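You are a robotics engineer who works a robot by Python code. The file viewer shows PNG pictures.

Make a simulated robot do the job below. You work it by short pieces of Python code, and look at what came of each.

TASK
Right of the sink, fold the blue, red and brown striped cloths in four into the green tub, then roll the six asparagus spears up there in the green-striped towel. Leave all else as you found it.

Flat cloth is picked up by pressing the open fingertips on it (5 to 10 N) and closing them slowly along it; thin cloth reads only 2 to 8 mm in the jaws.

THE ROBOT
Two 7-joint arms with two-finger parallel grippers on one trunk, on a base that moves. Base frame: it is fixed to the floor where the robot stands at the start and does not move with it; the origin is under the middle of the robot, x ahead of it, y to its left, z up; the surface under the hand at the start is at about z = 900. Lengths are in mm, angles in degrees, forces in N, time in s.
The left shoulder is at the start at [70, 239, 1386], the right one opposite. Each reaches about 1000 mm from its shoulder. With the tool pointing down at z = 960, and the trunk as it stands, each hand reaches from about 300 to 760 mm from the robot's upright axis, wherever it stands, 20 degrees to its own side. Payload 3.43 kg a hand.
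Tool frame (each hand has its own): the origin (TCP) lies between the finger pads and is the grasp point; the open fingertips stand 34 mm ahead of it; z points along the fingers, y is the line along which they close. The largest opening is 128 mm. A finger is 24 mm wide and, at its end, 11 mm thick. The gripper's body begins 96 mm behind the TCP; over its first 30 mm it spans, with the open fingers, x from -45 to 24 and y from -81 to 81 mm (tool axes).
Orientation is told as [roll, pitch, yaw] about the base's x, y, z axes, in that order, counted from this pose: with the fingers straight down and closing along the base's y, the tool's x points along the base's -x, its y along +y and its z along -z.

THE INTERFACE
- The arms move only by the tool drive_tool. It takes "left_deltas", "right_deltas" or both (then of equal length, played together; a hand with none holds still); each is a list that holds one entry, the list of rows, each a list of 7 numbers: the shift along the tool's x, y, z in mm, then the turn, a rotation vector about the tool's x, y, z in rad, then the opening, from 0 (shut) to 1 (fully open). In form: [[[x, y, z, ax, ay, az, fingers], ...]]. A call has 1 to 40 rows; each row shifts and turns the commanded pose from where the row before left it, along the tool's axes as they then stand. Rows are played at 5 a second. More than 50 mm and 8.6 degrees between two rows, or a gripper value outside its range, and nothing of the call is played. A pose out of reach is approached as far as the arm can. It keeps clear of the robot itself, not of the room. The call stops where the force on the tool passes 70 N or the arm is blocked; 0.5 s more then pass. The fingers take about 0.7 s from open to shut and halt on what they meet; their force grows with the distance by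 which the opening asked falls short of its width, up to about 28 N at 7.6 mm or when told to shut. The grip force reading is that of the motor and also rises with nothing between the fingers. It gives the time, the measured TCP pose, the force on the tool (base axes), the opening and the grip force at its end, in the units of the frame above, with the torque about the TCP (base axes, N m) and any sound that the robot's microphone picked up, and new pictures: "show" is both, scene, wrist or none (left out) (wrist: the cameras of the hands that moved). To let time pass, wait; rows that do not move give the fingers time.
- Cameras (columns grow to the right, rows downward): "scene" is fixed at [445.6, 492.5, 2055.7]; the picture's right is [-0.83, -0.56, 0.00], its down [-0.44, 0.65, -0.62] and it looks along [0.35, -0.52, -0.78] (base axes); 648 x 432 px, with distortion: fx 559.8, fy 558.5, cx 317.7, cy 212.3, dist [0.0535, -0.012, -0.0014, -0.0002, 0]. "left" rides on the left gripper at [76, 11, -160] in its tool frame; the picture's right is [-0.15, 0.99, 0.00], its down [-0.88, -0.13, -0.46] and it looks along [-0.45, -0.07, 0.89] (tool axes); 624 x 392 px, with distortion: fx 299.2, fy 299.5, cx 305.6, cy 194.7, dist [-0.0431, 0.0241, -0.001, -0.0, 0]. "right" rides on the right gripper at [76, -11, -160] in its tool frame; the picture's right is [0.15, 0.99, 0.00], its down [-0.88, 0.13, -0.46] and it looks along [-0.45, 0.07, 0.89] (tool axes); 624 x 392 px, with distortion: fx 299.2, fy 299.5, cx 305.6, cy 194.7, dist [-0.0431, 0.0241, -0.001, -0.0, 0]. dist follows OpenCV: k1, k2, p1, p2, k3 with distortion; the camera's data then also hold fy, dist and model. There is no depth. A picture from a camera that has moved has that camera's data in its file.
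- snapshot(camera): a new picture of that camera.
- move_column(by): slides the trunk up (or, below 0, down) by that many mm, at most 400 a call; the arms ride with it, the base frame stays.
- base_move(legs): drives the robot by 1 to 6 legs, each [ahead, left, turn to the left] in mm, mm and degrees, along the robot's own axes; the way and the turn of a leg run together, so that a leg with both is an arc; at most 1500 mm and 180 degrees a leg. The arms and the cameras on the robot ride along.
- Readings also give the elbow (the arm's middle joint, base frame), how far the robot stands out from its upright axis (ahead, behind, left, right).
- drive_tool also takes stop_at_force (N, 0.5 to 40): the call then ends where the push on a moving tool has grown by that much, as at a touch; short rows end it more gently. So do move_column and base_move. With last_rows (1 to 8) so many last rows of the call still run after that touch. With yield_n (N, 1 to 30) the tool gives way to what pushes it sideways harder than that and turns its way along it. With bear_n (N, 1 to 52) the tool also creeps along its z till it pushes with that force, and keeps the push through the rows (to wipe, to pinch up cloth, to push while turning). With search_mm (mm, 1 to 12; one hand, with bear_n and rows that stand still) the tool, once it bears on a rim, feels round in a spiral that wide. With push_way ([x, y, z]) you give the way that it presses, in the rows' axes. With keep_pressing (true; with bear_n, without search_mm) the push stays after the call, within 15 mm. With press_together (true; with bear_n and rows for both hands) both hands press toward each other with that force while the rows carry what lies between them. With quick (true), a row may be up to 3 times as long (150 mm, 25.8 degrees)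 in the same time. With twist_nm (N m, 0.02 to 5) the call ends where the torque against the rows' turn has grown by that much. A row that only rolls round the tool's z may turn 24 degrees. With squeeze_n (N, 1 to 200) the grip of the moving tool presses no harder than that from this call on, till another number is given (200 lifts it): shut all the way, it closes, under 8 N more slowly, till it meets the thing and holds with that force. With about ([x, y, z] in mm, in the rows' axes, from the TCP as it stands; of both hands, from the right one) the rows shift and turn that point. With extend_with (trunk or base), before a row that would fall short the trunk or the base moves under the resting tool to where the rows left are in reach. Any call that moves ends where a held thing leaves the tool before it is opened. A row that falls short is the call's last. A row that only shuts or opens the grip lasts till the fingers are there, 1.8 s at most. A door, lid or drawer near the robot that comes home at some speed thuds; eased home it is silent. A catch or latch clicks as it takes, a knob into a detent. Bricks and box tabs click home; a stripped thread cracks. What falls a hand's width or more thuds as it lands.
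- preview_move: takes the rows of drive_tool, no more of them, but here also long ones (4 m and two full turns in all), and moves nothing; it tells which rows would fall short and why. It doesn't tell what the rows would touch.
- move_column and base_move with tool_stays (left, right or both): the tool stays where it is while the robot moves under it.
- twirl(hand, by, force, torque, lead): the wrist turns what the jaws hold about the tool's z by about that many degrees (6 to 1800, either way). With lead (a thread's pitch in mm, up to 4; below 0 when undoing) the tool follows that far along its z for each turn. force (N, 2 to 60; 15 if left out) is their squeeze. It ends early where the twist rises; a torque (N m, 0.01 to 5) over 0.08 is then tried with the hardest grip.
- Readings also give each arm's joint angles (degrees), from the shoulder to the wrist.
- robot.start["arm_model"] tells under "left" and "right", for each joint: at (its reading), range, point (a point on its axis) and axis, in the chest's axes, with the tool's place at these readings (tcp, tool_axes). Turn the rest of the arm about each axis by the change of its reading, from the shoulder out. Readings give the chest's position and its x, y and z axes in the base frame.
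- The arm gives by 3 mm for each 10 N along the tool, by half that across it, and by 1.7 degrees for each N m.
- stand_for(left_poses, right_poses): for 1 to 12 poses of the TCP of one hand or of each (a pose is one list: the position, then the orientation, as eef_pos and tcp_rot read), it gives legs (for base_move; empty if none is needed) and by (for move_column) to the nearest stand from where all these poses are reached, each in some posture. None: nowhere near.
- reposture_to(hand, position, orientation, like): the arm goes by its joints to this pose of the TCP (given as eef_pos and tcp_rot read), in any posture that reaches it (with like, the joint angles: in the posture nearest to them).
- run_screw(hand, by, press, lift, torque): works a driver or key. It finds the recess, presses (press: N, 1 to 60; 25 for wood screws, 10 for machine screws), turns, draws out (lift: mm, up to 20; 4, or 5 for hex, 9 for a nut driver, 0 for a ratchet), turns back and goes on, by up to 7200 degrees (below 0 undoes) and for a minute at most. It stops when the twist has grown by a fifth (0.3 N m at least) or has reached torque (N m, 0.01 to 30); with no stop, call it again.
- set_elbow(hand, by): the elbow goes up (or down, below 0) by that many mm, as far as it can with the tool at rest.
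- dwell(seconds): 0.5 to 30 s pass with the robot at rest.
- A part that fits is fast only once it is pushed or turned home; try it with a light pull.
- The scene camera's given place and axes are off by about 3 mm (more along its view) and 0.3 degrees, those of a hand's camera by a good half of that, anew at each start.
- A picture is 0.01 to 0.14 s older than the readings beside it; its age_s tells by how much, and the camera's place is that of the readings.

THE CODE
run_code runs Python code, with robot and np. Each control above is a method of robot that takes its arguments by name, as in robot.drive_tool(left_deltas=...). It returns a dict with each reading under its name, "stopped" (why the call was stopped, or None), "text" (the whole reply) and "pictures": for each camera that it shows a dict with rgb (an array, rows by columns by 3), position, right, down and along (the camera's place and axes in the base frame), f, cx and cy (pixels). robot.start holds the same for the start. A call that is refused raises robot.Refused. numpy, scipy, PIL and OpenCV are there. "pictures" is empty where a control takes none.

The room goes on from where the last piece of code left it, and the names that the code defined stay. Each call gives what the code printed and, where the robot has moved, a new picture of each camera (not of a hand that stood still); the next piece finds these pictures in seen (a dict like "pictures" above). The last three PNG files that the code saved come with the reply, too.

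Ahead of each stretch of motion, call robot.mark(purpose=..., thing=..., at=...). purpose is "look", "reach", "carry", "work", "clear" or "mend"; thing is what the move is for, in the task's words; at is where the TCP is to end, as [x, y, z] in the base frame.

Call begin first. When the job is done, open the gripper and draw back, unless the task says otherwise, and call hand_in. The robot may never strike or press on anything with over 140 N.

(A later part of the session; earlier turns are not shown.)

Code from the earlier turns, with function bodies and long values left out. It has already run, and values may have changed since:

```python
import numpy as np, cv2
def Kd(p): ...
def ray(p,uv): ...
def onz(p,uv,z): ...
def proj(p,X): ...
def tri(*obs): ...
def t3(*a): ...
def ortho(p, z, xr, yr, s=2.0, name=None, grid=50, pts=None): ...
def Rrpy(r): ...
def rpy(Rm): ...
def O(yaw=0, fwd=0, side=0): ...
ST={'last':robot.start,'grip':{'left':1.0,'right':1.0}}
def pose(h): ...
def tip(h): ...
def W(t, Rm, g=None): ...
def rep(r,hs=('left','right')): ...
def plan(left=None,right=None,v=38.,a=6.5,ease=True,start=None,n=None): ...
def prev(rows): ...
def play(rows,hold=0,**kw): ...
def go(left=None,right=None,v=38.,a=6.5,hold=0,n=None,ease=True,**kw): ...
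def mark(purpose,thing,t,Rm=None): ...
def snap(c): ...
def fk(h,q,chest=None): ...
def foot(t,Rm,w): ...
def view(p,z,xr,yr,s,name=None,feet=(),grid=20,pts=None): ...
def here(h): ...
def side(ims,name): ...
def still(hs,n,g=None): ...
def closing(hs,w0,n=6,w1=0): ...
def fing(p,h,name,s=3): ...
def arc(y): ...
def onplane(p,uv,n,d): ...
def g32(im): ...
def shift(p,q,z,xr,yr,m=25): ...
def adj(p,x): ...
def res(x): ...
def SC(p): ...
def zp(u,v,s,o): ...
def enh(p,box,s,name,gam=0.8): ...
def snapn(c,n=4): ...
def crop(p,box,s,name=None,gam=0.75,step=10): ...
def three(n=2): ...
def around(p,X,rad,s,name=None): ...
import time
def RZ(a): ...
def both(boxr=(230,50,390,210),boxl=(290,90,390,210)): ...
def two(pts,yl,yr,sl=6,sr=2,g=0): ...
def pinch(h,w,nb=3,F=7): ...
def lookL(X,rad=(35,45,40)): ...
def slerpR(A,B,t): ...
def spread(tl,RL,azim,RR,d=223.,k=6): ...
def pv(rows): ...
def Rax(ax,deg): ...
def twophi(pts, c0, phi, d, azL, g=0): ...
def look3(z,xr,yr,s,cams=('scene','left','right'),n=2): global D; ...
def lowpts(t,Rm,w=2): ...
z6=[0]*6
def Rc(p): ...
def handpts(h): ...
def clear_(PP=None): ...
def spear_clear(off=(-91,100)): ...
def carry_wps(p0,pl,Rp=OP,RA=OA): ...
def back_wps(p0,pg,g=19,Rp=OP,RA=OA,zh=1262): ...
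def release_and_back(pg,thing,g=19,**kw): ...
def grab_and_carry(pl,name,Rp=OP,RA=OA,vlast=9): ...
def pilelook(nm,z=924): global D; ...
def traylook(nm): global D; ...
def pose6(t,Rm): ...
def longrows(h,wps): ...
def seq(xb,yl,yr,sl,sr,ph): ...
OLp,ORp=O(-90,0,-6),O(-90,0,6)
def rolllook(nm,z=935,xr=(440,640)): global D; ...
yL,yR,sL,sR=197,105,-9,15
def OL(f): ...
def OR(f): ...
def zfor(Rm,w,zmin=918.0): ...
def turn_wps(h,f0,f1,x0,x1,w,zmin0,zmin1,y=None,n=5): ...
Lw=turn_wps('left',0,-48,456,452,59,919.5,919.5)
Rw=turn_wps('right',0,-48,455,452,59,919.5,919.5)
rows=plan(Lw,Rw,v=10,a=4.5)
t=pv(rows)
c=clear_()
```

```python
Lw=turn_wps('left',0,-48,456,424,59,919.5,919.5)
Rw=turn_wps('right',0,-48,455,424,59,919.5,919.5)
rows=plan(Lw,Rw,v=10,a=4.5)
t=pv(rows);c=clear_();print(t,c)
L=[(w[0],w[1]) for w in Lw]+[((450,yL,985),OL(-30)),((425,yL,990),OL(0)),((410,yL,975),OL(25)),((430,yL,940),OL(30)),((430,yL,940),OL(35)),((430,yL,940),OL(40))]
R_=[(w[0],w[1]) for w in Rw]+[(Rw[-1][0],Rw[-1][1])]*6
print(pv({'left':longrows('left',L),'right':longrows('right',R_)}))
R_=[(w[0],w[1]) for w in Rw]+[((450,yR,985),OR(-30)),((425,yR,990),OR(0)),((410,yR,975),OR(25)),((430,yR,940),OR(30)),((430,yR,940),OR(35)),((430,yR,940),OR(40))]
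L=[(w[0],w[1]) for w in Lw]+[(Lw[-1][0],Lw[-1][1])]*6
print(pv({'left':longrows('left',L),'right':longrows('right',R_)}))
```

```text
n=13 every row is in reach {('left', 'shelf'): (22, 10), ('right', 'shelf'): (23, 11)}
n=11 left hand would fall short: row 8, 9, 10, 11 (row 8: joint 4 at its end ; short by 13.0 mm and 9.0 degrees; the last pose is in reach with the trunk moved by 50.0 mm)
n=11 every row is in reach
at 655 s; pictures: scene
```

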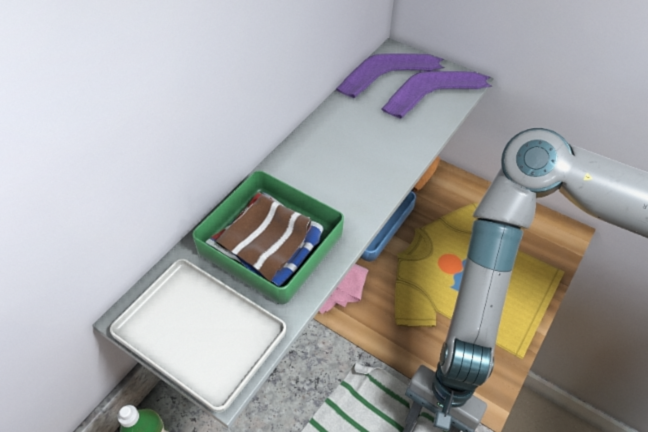

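```python
mark('work','roll the asparagus up in the towel',Lw[-1][0],Lw[-1][1])
trv=ST['last']['trunk travel left (down, up)'];print(trv)
r=robot.move_column(by=float(min(trv[1]-1,85)),tool_stays='both');ST['last']=r
rep(r,('left','right'));print(r['chest position'],tip('left'),tip('right'))
rows=plan(Lw,Rw,v=10,a=4.5)
t=pv(rows);c=clear_();print(t,c)
if 'every row' in t and all(v[0]>12 for k,v in c.items() if k[1]!='counter'):
    r=play(rows)
    rolllook('g1',xr=(380,600))
```

```text
[-869.0, 71.0]
t 656.6 stopped: None
  left tip [455.4 197.4 919.6] rpy [0.2, -8.5, -89.8] F [2.8, 0.2, 3.9] w 59.0 gf 6.3 q [66, 47, -105, 116, 61, -61, -13] elb [354.0, 532.0, 1322.0]
  right tip [454.1 104.7 920.5] rpy [-0.2, 14.7, -89.7] F [0.0, -0.5, 1.4] w 58.8 gf 4.9 q [85, 1, -130, 101, -112, 38, 21] elb [495.0, -223.0, 1398.0]
[5.5, 1.7, 1457.2] [455.43622366 197.37495553 919.57366551] [454.13614506 104.72697787 920.51309677]
n=13 every row is in reach {('left', 'shelf'): (22, 10), ('right', 'shelf'): (23, 11)}
t 659.8 stopped: None
  left tip [423.9 196.8 950.5] rpy [-48.2, -8.7, -89.7] F [-0.6, -2.5, -0.1] w 61.9 gf 8.8 q [66, 32, -103, 78, 115, -91, -52] elb [417.0, 436.0, 1299.0]
  right tip [424.9 105.5 951.4] rpy [-47.8, 14.6, -90.7] F [2.6, -0.9, -2.6] w 61.9 gf 9.0 q [68, -1, -110, 57, -50, 80, -48] elb [463.0, -198.0, 1290.0]
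  | left joints allow a turn about the tool's z of: [120.0, -240.0]
  | right joints allow a turn about the tool's z of: [240.0, -130.0]
at 660 s; pictures: scene, right, left, g1b.png, g1a.png
```

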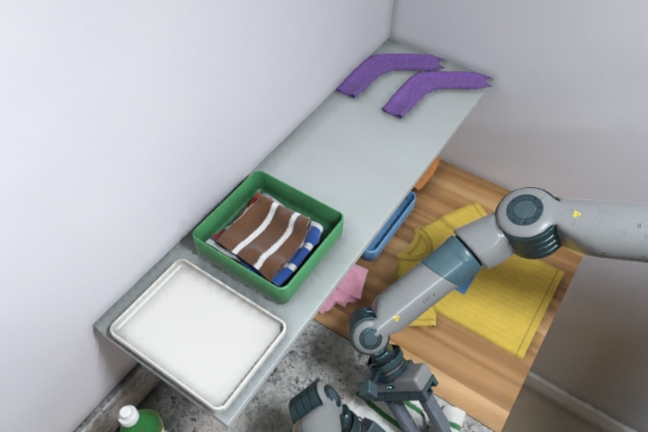

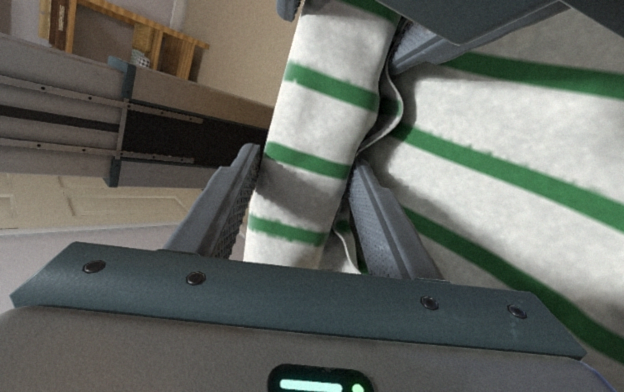

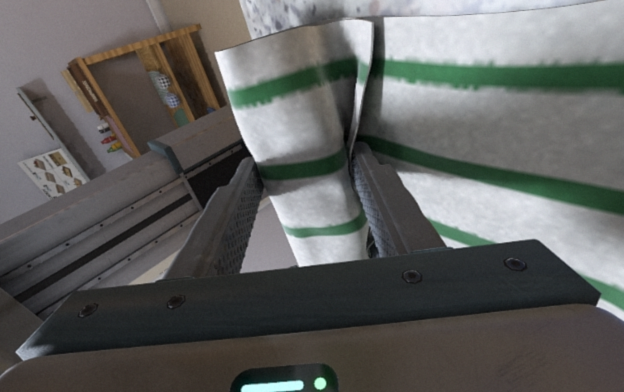

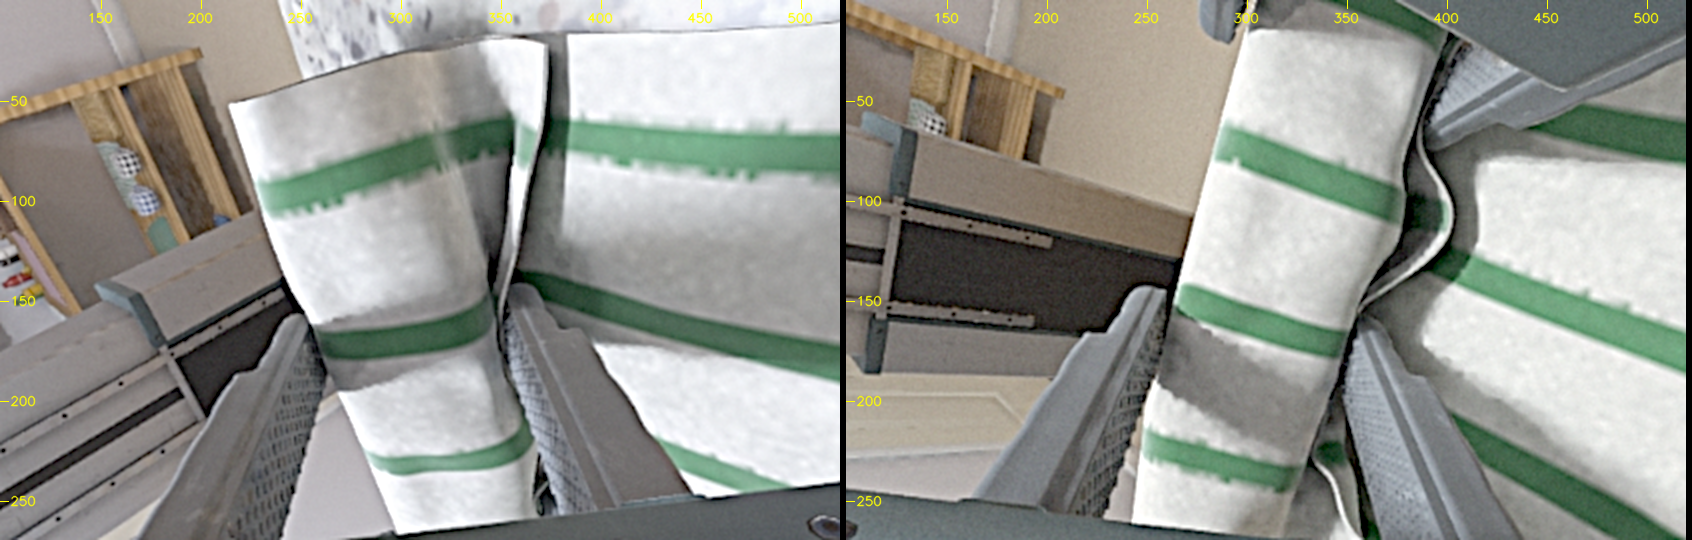

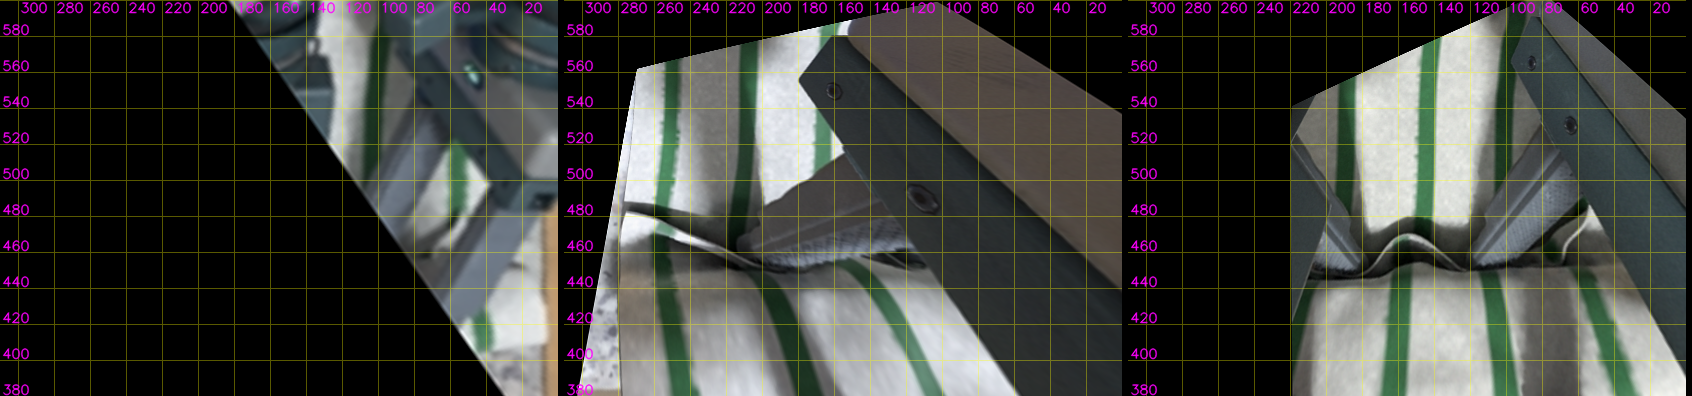

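```python
def OH(h,f,s=None): return O(-90,f,s if s is not None else (sL if h=='left' else sR))
def fdir(f): return np.array([np.sin(np.radians(f)),0,-np.cos(np.radians(f))])
C=np.array([432.,0,958.]);Y=np.array([0,1.,0])
p=tip('right')
Rw=[W(p-fdir(-48)*6+[0,-1.5,1],OH('right',-47,15),72),
    W(C-fdir(-38)*8+Y*103+[-4,0,0],OH('right',-38,15),84),
    W(C-fdir(-10)*6+Y*110,OH('right',-10,17),86),
    W(C-fdir(20)*3+Y*123,OH('right',20,18),82),
    W(C+fdir(38)*0+Y*127,OH('right',38,18),68)]
rows=plan(None,Rw,v=[4,6,10,10,10],a=7.5)
t=pv(rows);c=clear_();print(t,c)
Tt,Rt=ST['PP']['right'];print([int(lowpts(a,b,r_[6]*128)[1][2]) for a,b,r_ in zip(Tt[1:],Rt[1:],rows['right'])])
if 'every row' in t and all(v[0]>12 for k,v in c.items() if k[1]!='counter'):
    mark('reach','towel bundle, regrasp to roll on',Rw[-1][0],Rw[-1][1])
    r=play(rows)
    print(r['left_grip_width'],r['left_grasp_force'])
    rolllook('g2',xr=(380,600))
```

```text
n=15 every row is in reach {('right', 'shelf'): (14, 4)}
[927, 922, 923, 930, 935, 941, 947, 953, 959, 953, 946, 939, 934, 930, 928]
t 661.1 stopped: stopped in row 5 (left hand): the held thing left the tool; the commanded pose is now the measured one
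  right tip [432.4 101.3 963.8] rpy [-37.3, 15.3, -89.2] F [0.9, -1.6, -1.1] w 83.5 gf 0.2 q [74, 3, -112, 72, -56, 68, -40] elb [480.0, -233.0, 1329.0]
  | right joints allow a turn about the tool's z of: [230.0, -130.0]
  | stopped in row 5 (left hand): the held thing left the tool; the commanded pose is now the measured one
47.1 0.1
at 663 s; pictures: scene, right, left, g2b.png, g2a.png
```

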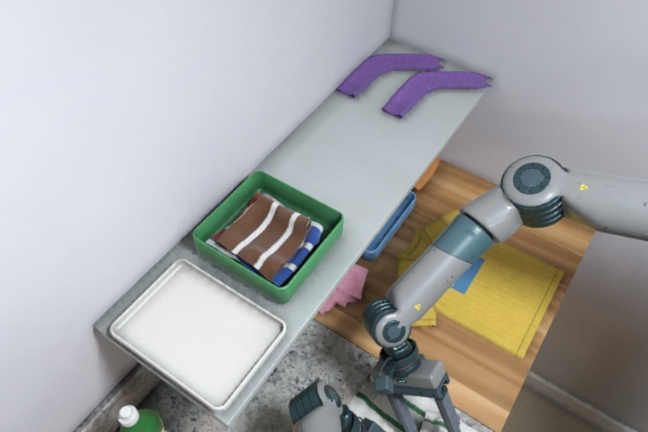

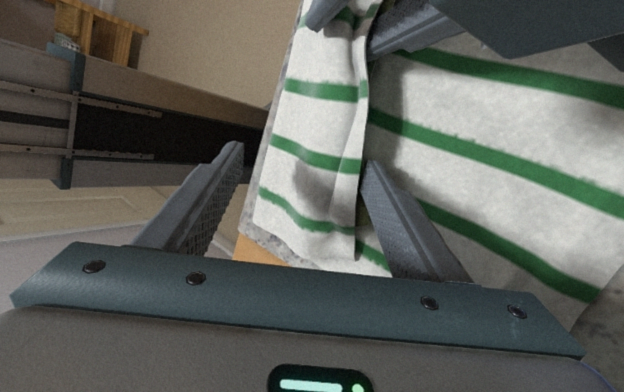

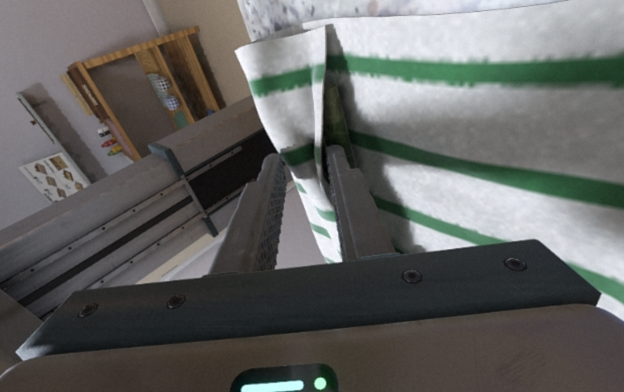

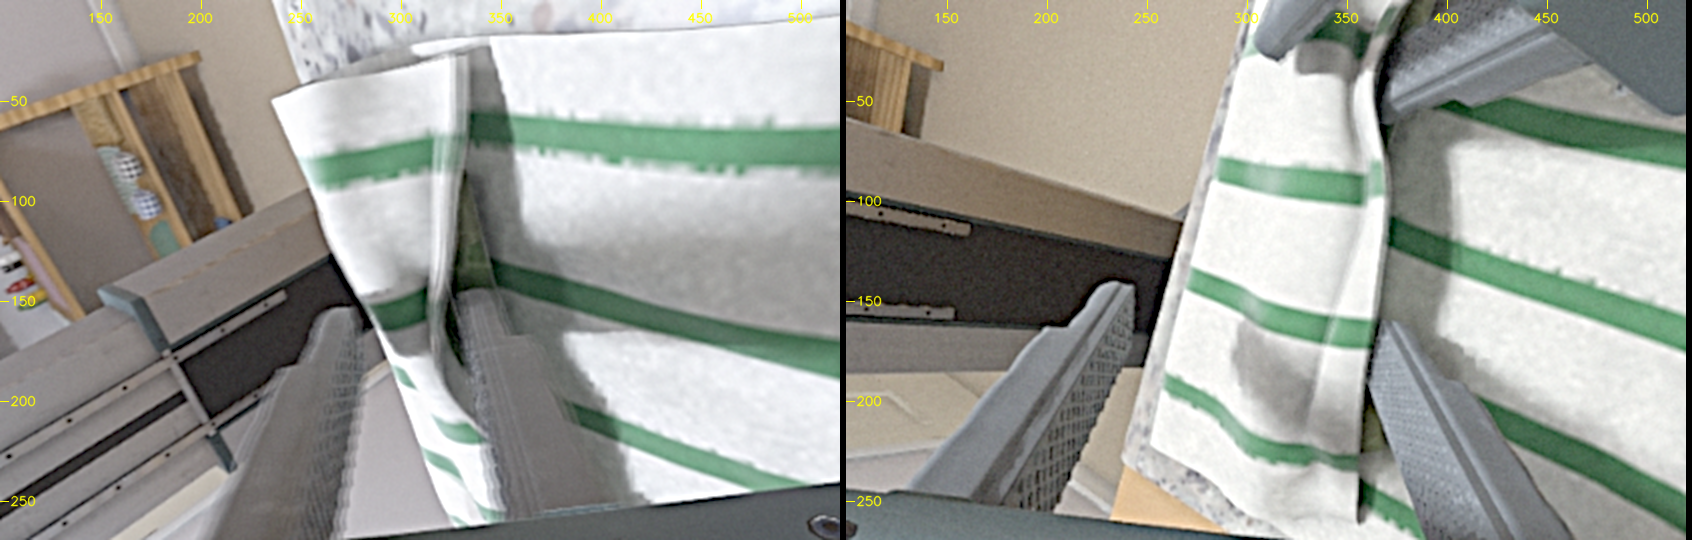

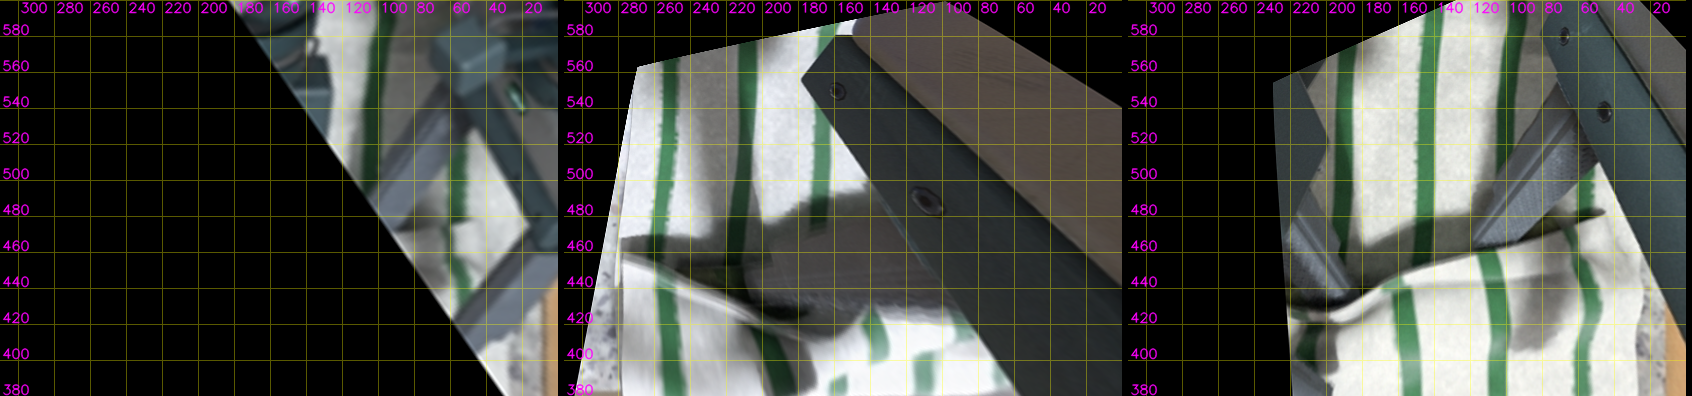

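```python
time.sleep(1.0)
D=three(4)
side([crop(D['left'],(200,10,440,270),3.0,step=20,gam=0.55),crop(D['right'],(200,0,440,290),3.0,step=20,gam=0.55)],'g3b.png')
side([crop(D['scene'],(320,340,500,432),6,step=20)],'g3a.png')
print(D['left']['position'],D['right']['position'])
print(tip('left'),tip('right'),ST['grip'])
```

```text
[ 575.   291.6 1058.9] [ 541.1  132.4 1138.4]
[423.82039629 197.31166229 951.14859763] [432.39875835 101.34836954 963.8124852 ] {'left': 0.234375, 'right': 0.53125}
at 663 s; pictures: g3b.png, g3a.png
```

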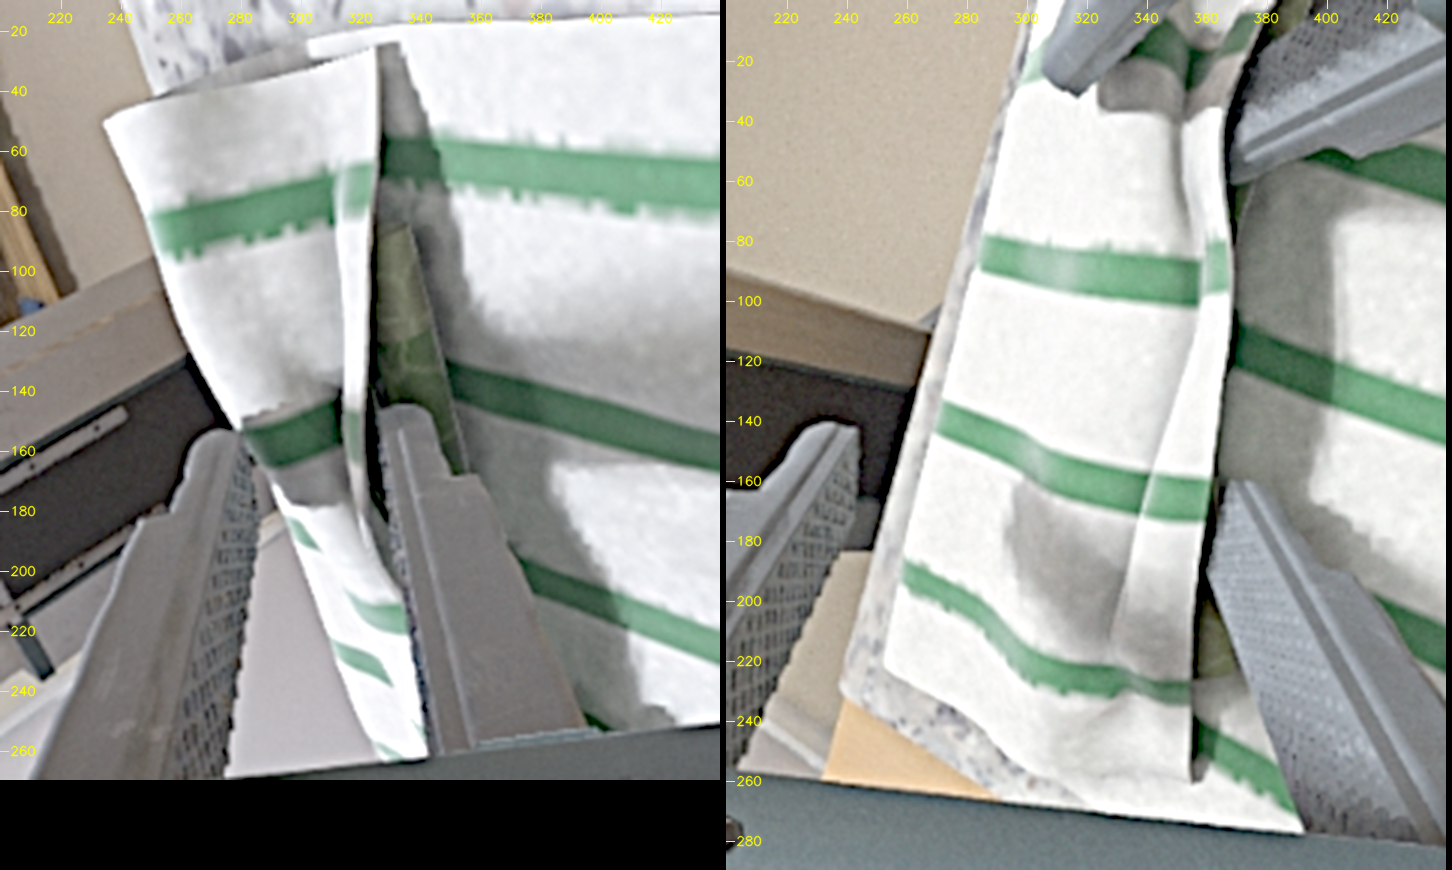

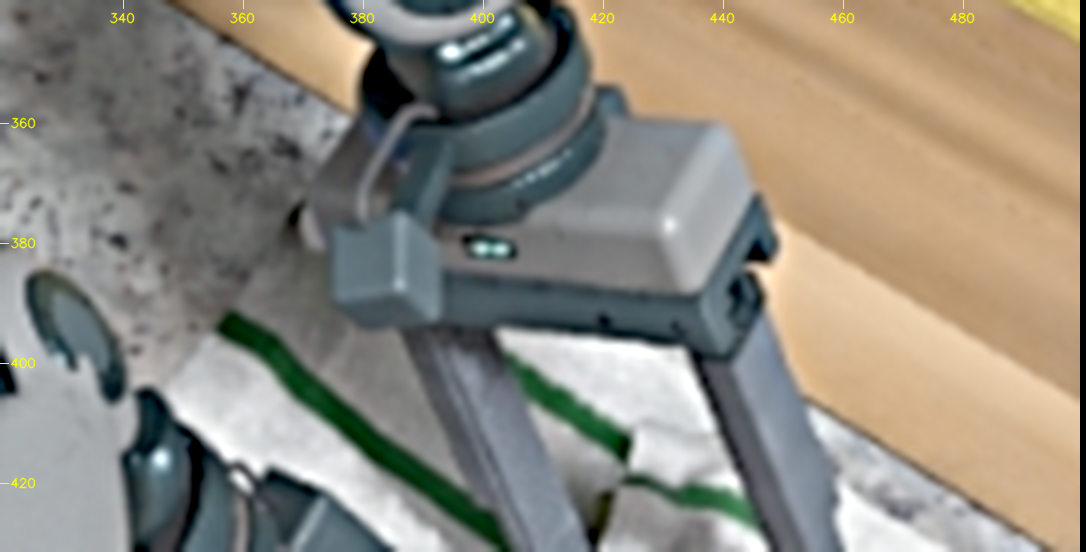

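```python
for c,pts,zs in (('left',[(330,87),(336,85),(354,165)],(924,)),('right',[(370,233),(366,205),(360,225),(386,5),(372,70)],(924,)),('right',[(253,222),(258,198),(271,138),(285,84),(294,35)],(924,932,940)),('left',[(235,50),(250,88),(281,155),(297,186),(306,224)],(924,935,945)),('right',[(355,259),(356,232),(362,166),(368,90),(368,45)],(920,930,940))):
    for z in zs: print(c,z,[onz(D[c],uv,z).round()[:2].tolist() for uv in pts])
print(tri((D['scene'],(424,418)),(D['right'],(356,232))))
```

```text
left 924 [[437.0, 243.0], [442.0, 244.0], [443.0, 187.0]]
right 924 [[481.0, 66.0], [470.0, 85.0], [472.0, 68.0], [430.0, 224.0], [437.0, 179.0]]
right 924 [[371.0, 22.0], [369.0, 46.0], [363.0, 104.0], [361.0, 153.0], [356.0, 194.0]]
right 932 [[378.0, 26.0], [375.0, 50.0], [370.0, 105.0], [368.0, 152.0], [362.0, 191.0]]
right 940 [[384.0, 30.0], [382.0, 53.0], [377.0, 106.0], [375.0, 151.0], [369.0, 189.0]]
left 924 [[340.0, 274.0], [342.0, 243.0], [354.0, 180.0], [363.0, 147.0], [355.0, 95.0]]
left 935 [[360.0, 275.0], [361.0, 247.0], [372.0, 189.0], [380.0, 159.0], [373.0, 111.0]]
left 945 [[377.0, 277.0], [378.0, 251.0], [388.0, 197.0], [396.0, 169.0], [389.0, 125.0]]
right 920 [[477.0, 40.0], [469.0, 61.0], [454.0, 110.0], [437.0, 165.0], [425.0, 197.0]]
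right 930 [[480.0, 44.0], [473.0, 64.0], [458.0, 111.0], [442.0, 164.0], [430.0, 194.0]]
right 940 [[483.0, 49.0], [476.0, 67.0], [462.0, 112.0], [447.0, 162.0], [435.0, 191.0]]
(array([472.1,  62.3, 929.2]), [1.3, 1.3])
at 663 s; pictures: none, as the robot has not moved
```

```python
ST['grip']['left']=30/128;ST['grip']['right']=83.5/128
Lw=[W((440,198,962),OH('left',-39,-9),32),W((470,208,980),OH('left',-20,-8),32),W((500,222,985),OH('left',0,-6),32)]
Rw=[W((440,99,978),OH('right',-30,14),76),W((470,90,988),OH('right',-15,10),56),W((500,82,985),OH('right',0,7),32)]
rows=plan(Lw,Rw,v=[8,14,16],a=6.5)
t=pv(rows);c=clear_();print(t,c)
if 'every row' in t and all(v[0]>12 for k,v in c.items() if k[1]!='counter'):
    mark('mend','green-striped towel, far hem',(605,230,917),OLp)
    r=play(rows)
    D=three(4)
    side([crop(D['left'],(0,0,624,280),1.4,step=50,gam=0.6),crop(D['right'],(0,0,624,280),1.4,step=50,gam=0.6)],'g4b.png')
    side([view(D[c],922,(330,670),(0,310),1.8,grid=20) for c in('scene','left','right')],'g4a.png')
```

```text
n=10 every row is in reach {('left', 'shelf'): (7, 3), ('left', 'tray'): (29, 4), ('right', 'shelf'): (14, 0)}
at 663 s; pictures: scene
```

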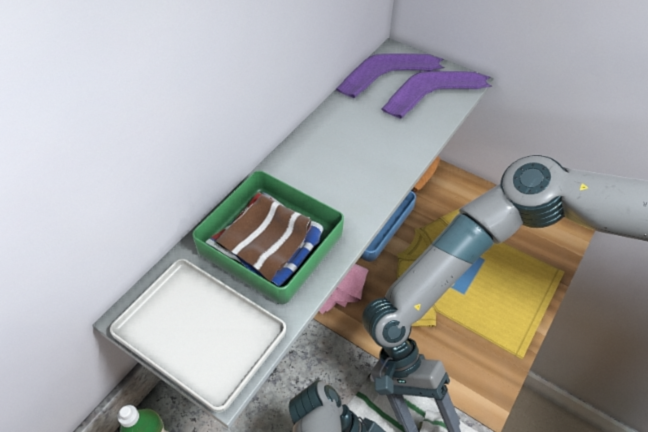

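```python
Lw=[W((432,198,957),OH('left',-33,-9),32),W((462,207,975),OH('left',-16,-8),32),W((495,222,985),OH('left',0,-6),32)]
Rw=[W((436,99,974),OH('right',-25,14),76),W((463,90,986),OH('right',-12,10),56),W((495,82,985),OH('right',0,7),32)]
rows=plan(Lw,Rw,v=[8,14,16],a=6.5)
t=pv(rows);c=clear_();print(t,c)
if 'every row' in t and all(v[0]>12 for k,v in c.items() if k[1]!='counter'):
    mark('mend','green-striped towel, far hem',(605,230,917),OLp)
    r=play(rows)
    D=three(4)
    side([crop(D['left'],(0,0,624,280),1.4,step=50,gam=0.6),crop(D['right'],(0,0,624,280),1.4,step=50,gam=0.6)],'g4b.png')
    side([view(D[c],922,(330,670),(0,310),1.8,grid=20) for c in('scene','left','right')],'g4a.png')
```

```text
n=9 every row is in reach {('left', 'shelf'): (20, 2), ('right', 'shelf'): (14, 0)}
t 665.4 stopped: None
  left tip [495.4 222.  984.7] rpy [-0.2, -6.0, -90.1] F [0.1, -0.5, -0.3] w 32.2 gf 0.1 q [75, 49, -104, 116, 71, -67, -19] elb [363.0, 541.0, 1369.0]
  right tip [495.4  82.3 985. ] rpy [0.1, 7.1, -90.0] F [0.4, 0.7, -0.3] w 53.6 gf 0.0 q [93, 1, -128, 100, -96, 45, 10] elb [499.0, -220.0, 1463.0]
  | left joints allow a turn about the tool's z of: [160.0, -200.0]
  | right joints allow a turn about the tool's z of: [170.0, -180.0]
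at 666 s; pictures: scene, right, left, g4b.png, g4a.png
```

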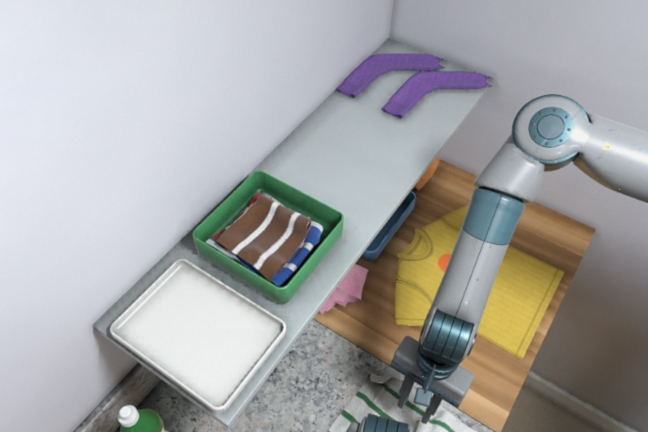

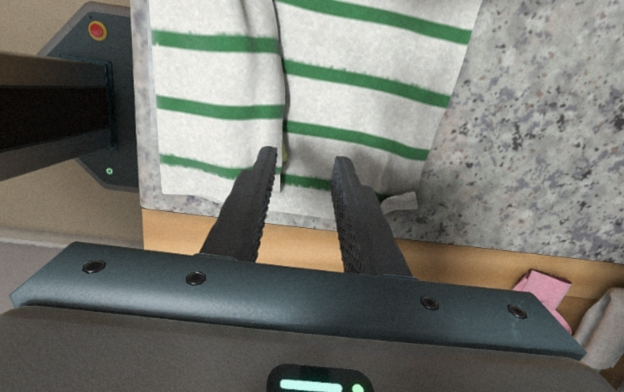

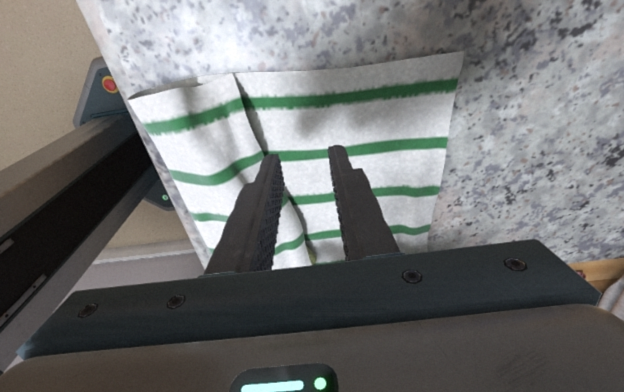

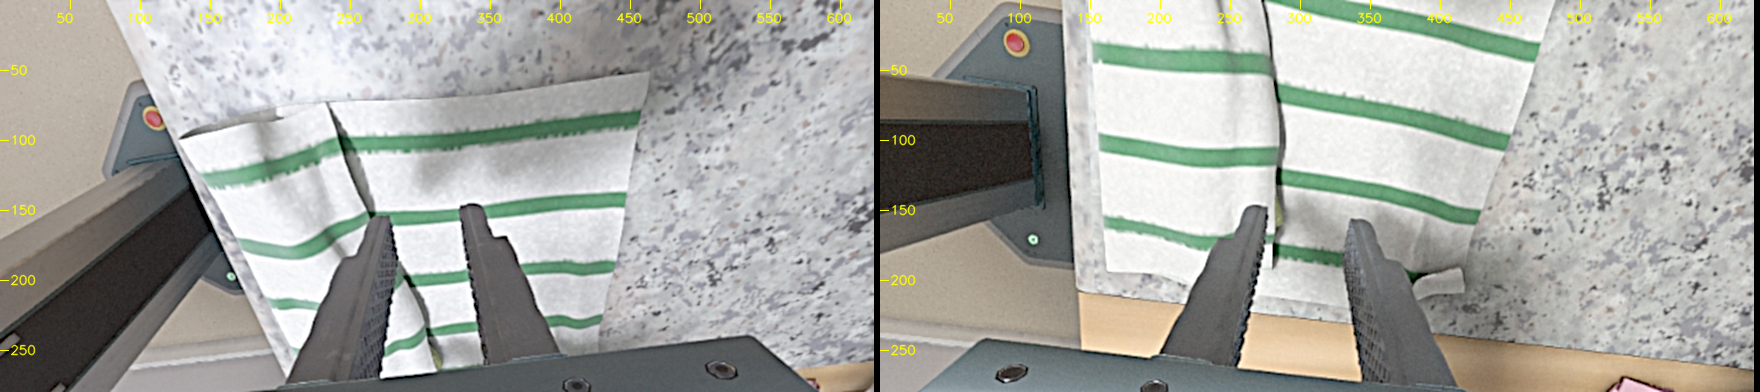

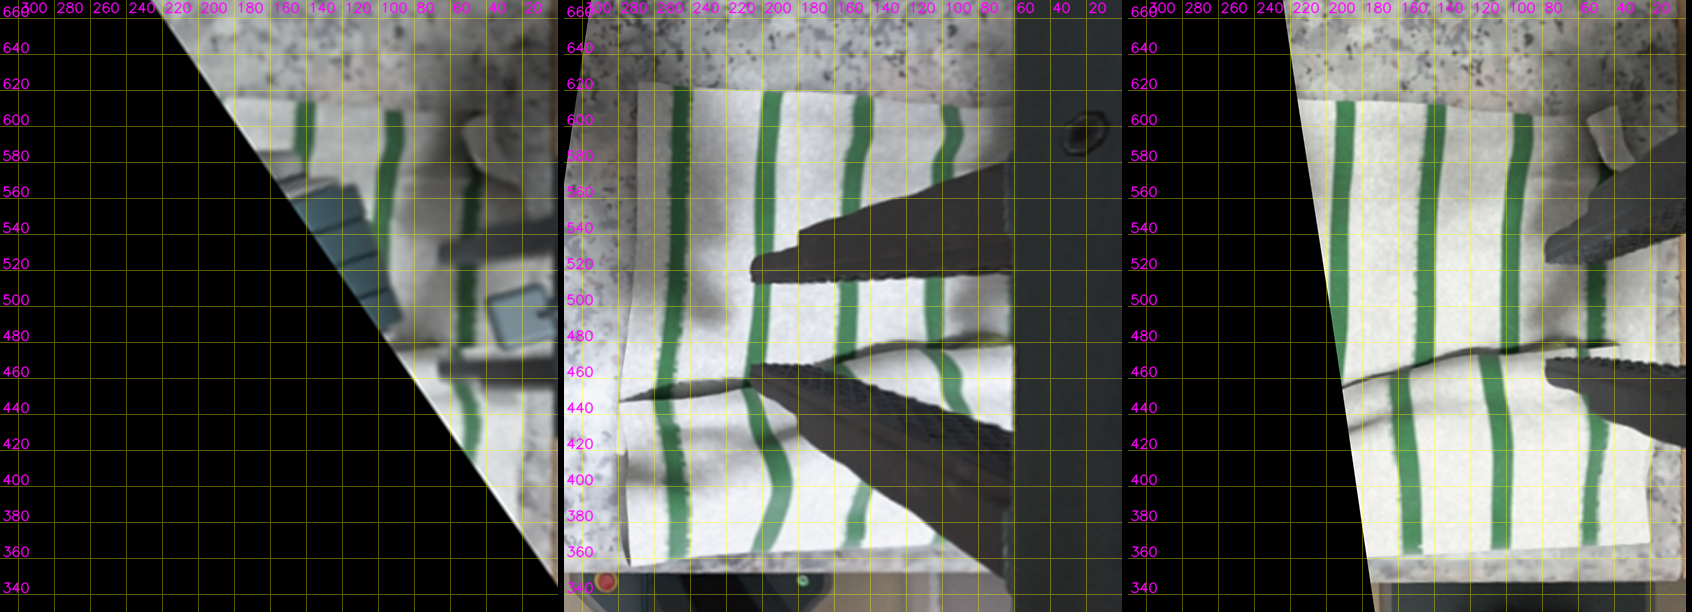

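```python
OLp,ORp=O(-90,0,-6),O(-90,0,7)
Lw=[W((570,217,960),OLp,32),W((596,215,932),OLp,32),W((596.5,215,918.5),OLp,32)]
Rw=[W((560,79,960),ORp,32),W((582,78,932),ORp,32),W((582.5,78,918.7),ORp,32)]
rows=plan(Lw,Rw,v=[26,16,6])
t=pv(rows);c=clear_();print(t,c)
assert 'every row' in t
r=play(rows,squeeze_n=200)
rows={h:[z6+[32/128]]*3+[z6+[18/128],z6+[0]] for h in('left','right')}
r=play(rows,bear_n=7,squeeze_n=200)
D=three(3)
side([crop(D['left'],(0,0,624,280),1.4,step=50,gam=0.6),crop(D['right'],(0,0,624,280),1.4,step=50,gam=0.6)],'g5b.png')
```

```text
n=10 every row is in reach {('left', 'shelf'): (45, 10)}
t 668.8 stopped: None
  left tip [596.7 215.9 919.5] rpy [0.1, -5.8, -89.8] F [0.1, -0.5, -0.3] w 32.2 gf 0.0 q [71, 39, -103, 91, 76, -61, -33] elb [402.0, 483.0, 1336.0]
  right tip [582.5  77.4 918.8] rpy [-0.2, 6.9, -90.0] F [0.5, 0.8, 0.7] w 31.5 gf 0.1 q [84, 0, -126, 78, -87, 46, -12] elb [494.0, -215.0, 1392.0]
  | left joints allow a turn about the tool's z of: [140.0, -210.0]
  | right joints allow a turn about the tool's z of: [190.0, -150.0]
t 675.3 stopped: None
  left tip [596.9 214.6 917.5] rpy [0.2, -6.0, -89.6] F [0.3, -1.0, 6.1] w 2.1 gf 27.7 q [70, 38, -103, 91, 76, -61, -34] elb [402.0, 482.0, 1333.0]
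  right tip [582.6  78.2 916.6] rpy [0.1, 6.9, -90.0] F [0.4, -0.4, 8.3] w 7.5 gf 3.4 q [83, 0, -126, 77, -87, 46, -12] elb [493.0, -213.0, 1389.0]
  | left_mean force: [0.35, -0.39, 6.78]
  | right_mean force: [0.66, -0.17, 6.58]
  | left joints allow a turn about the tool's z of: [140.0, -210.0]
  | right joints allow a turn about the tool's z of: [190.0, -150.0]
at 675 s; pictures: scene, right, left, g5b.png
```

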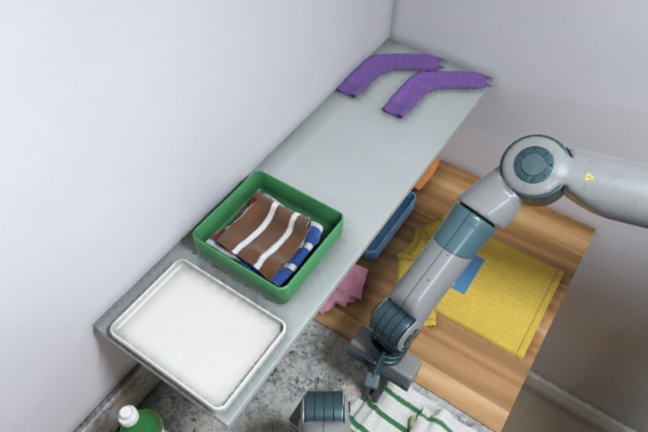

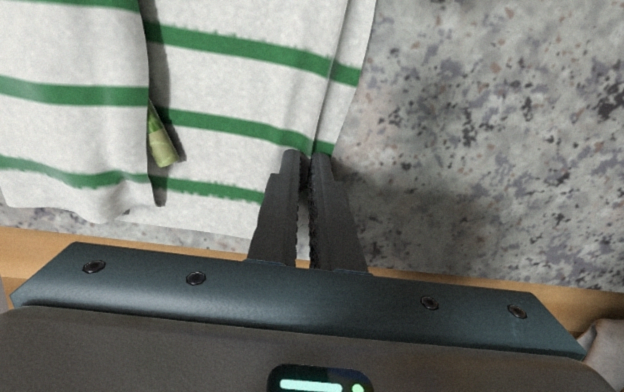

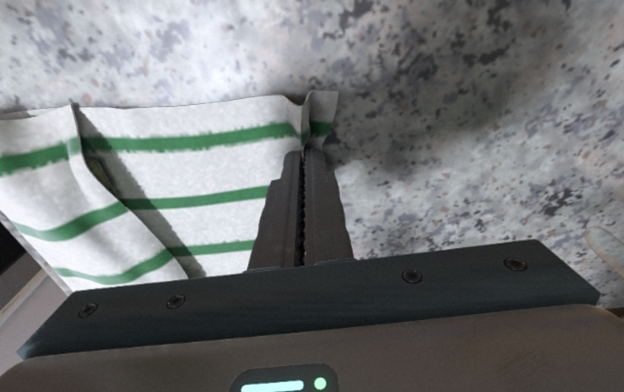

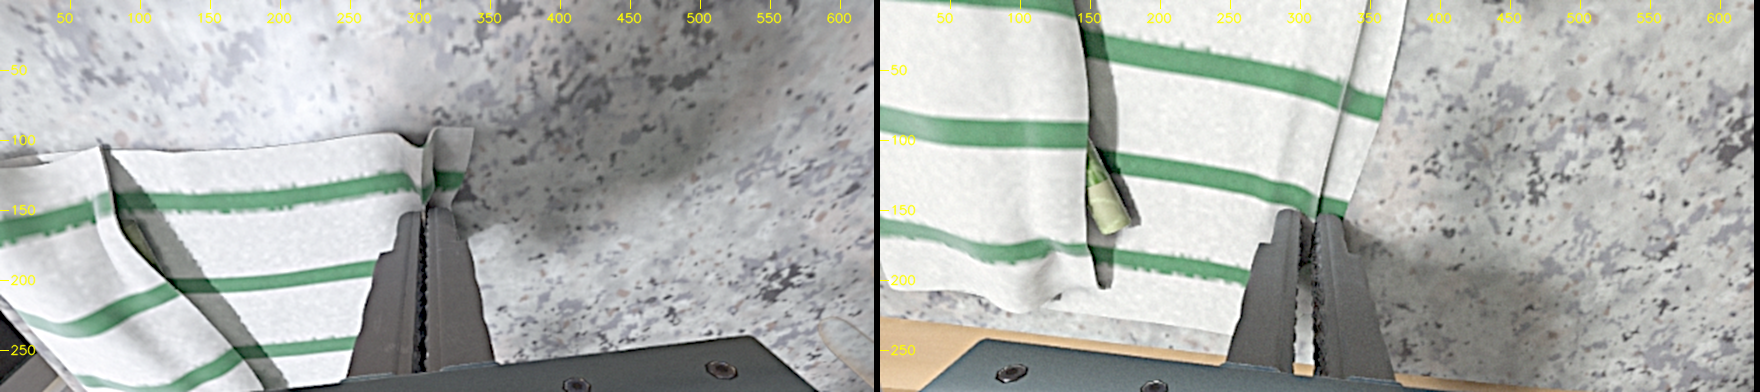

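```python
r=play({'right':[z6+[11/128],z6+[0]]},bear_n=6,squeeze_n=200)
D=three(5)
side([view(D[c],924,(350,560),(10,300),2.8,grid=20) for c in('left','right')],'g6a.png')
side([crop(D['left'],(20,90,220,290),3.6,step=20,gam=0.45),crop(D['right'],(60,30,260,230),3.6,step=20,gam=0.45)],'g6b.png')
print(tri((D['right'],(166,163)),(D['scene'],(412,428))))
```

```text
t 680.7 stopped: None
  right tip [582.2  78.4 916.7] rpy [0.2, 6.9, -90.0] F [0.6, 0.4, 6.2] w 2.6 gf 6.2 q [83, 0, -126, 77, -87, 46, -12] elb [493.0, -213.0, 1389.0]
  | left_mean force: [-0.34, -1.54, 6.37]
  | right_mean force: [0.68, 0.35, 6.24]
  | right joints allow a turn about the tool's z of: [190.0, -150.0]
(array([482.6,  71.1, 900.9]), [9.7, 9.7])
at 681 s; pictures: scene, right, g6a.png, g6b.png
```

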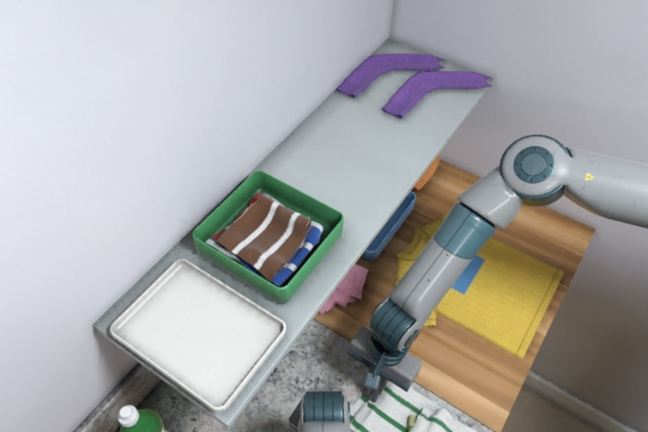

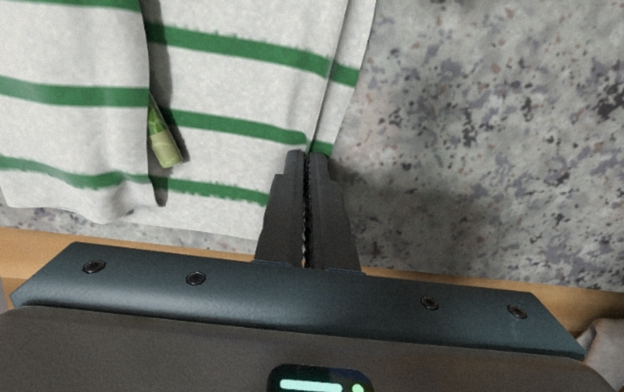

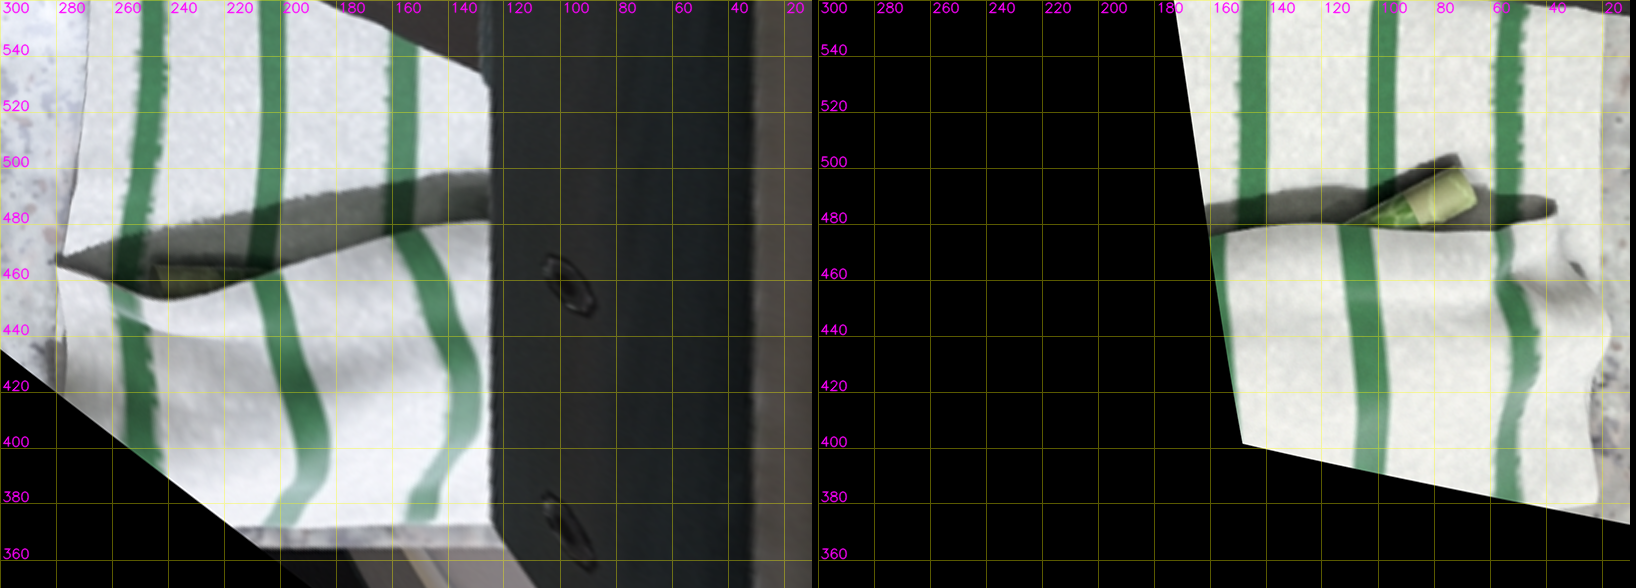

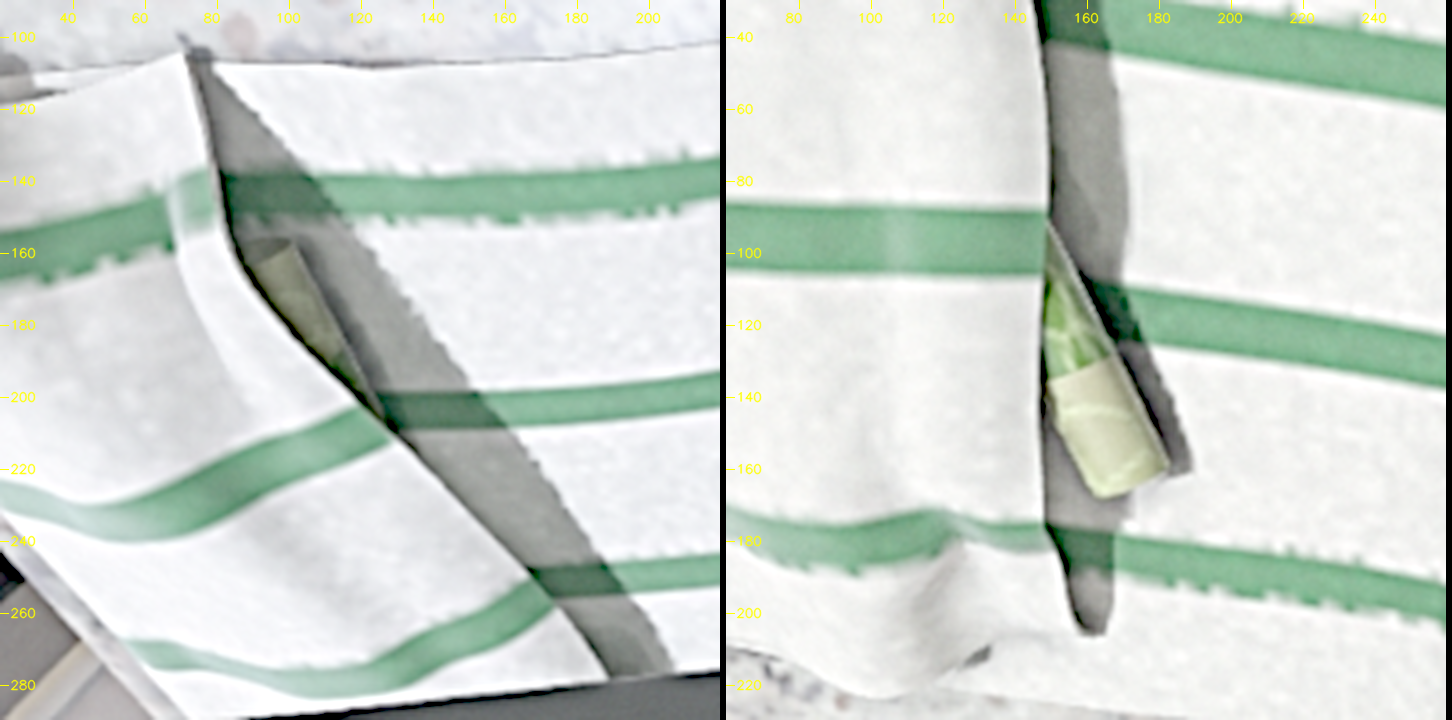

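```python
ST['grip']['left']=0;ST['grip']['right']=0
def arcpt(L,th,dl,xs=534.,slack=0):
    t=np.radians(th);S=L+dl-7.5*t-slack
    return xs-dl+7.5*np.sin(t)+S*np.cos(t),924-7.5*np.cos(t)+S*np.sin(t)
A=[(30,0,4,20),(60,0,3,12),(90,1,1,3),(113,8,0,0),(132,14,0,0)]
Lw=[W((603,215,922),O(-90,2,-6),0),W((672,216,925),O(-90,20,-6),0)]
Rw=[W((588.5,78,922),O(-90,2,7),0),W((657.5,79,925),O(-90,20,7),0)]
for i,(th,dl,sk,f) in enumerate(A):
    x,z=arcpt(138,th,dl,slack=sk);Lw.append(W((x,217+i,z),O(-90,f,-6),0))
    x,z=arcpt(124,th,dl,slack=sk);Rw.append(W((x,80+i,z),O(-90,f,7),0))
rows=plan(Lw,Rw,v=[6,11,18,20,18,14,11])
t=pv(rows);c=clear_();print(t,c,[w[0].round().tolist() for w in Lw])
if 'every row' in t and all(v[0]>12 for k,v in c.items() if k[1]!='counter'):
    mark('work','green-striped towel, wrap its far end over the spears',Lw[-1][0],Lw[-1][1])
    r=play(rows)
    D=three(4)
    side([crop(D['left'],(100,0,560,280),1.9,step=50,gam=0.6),crop(D['right'],(100,0,560,280),1.9,step=50,gam=0.6)],'g7b.png')
    side([view(D[c],925,(380,620),(0,310),1.8,grid=20) for c in('scene','left','right')],'g7a.png')
```

```text
n=29 every row is in reach {('left', 'shelf'): (32, 12)} [[603.0, 215.0, 922.0], [672.0, 216.0, 925.0], [650.0, 217.0, 983.0], [604.0, 218.0, 1030.0], [540.0, 219.0, 1050.0], [482.0, 220.0, 1048.0], [435.0, 221.0, 1029.0]]
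t 686.9 stopped: None
  left tip [ 435.2  220.9 1025.8] rpy [0.1, -5.8, -90.0] F [0.8, -2.4, -0.7] w 2.1 gf 28.1 q [76, 53, -103, 130, 68, -71, -10] elb [344.0, 562.0, 1384.0]
  right tip [ 445.5   84.  1016.7] rpy [0.0, 7.1, -90.3] F [1.1, 2.4, -0.3] w 2.6 gf 6.3 q [91, 4, -120, 110, -103, 55, 20] elb [500.0, -241.0, 1450.0]
  | left joints allow a turn about the tool's z of: [170.0, -190.0]
  | right joints allow a turn about the tool's z of: [160.0, -190.0]
at 687 s; pictures: scene, right, left, g7b.png, g7a.png
```

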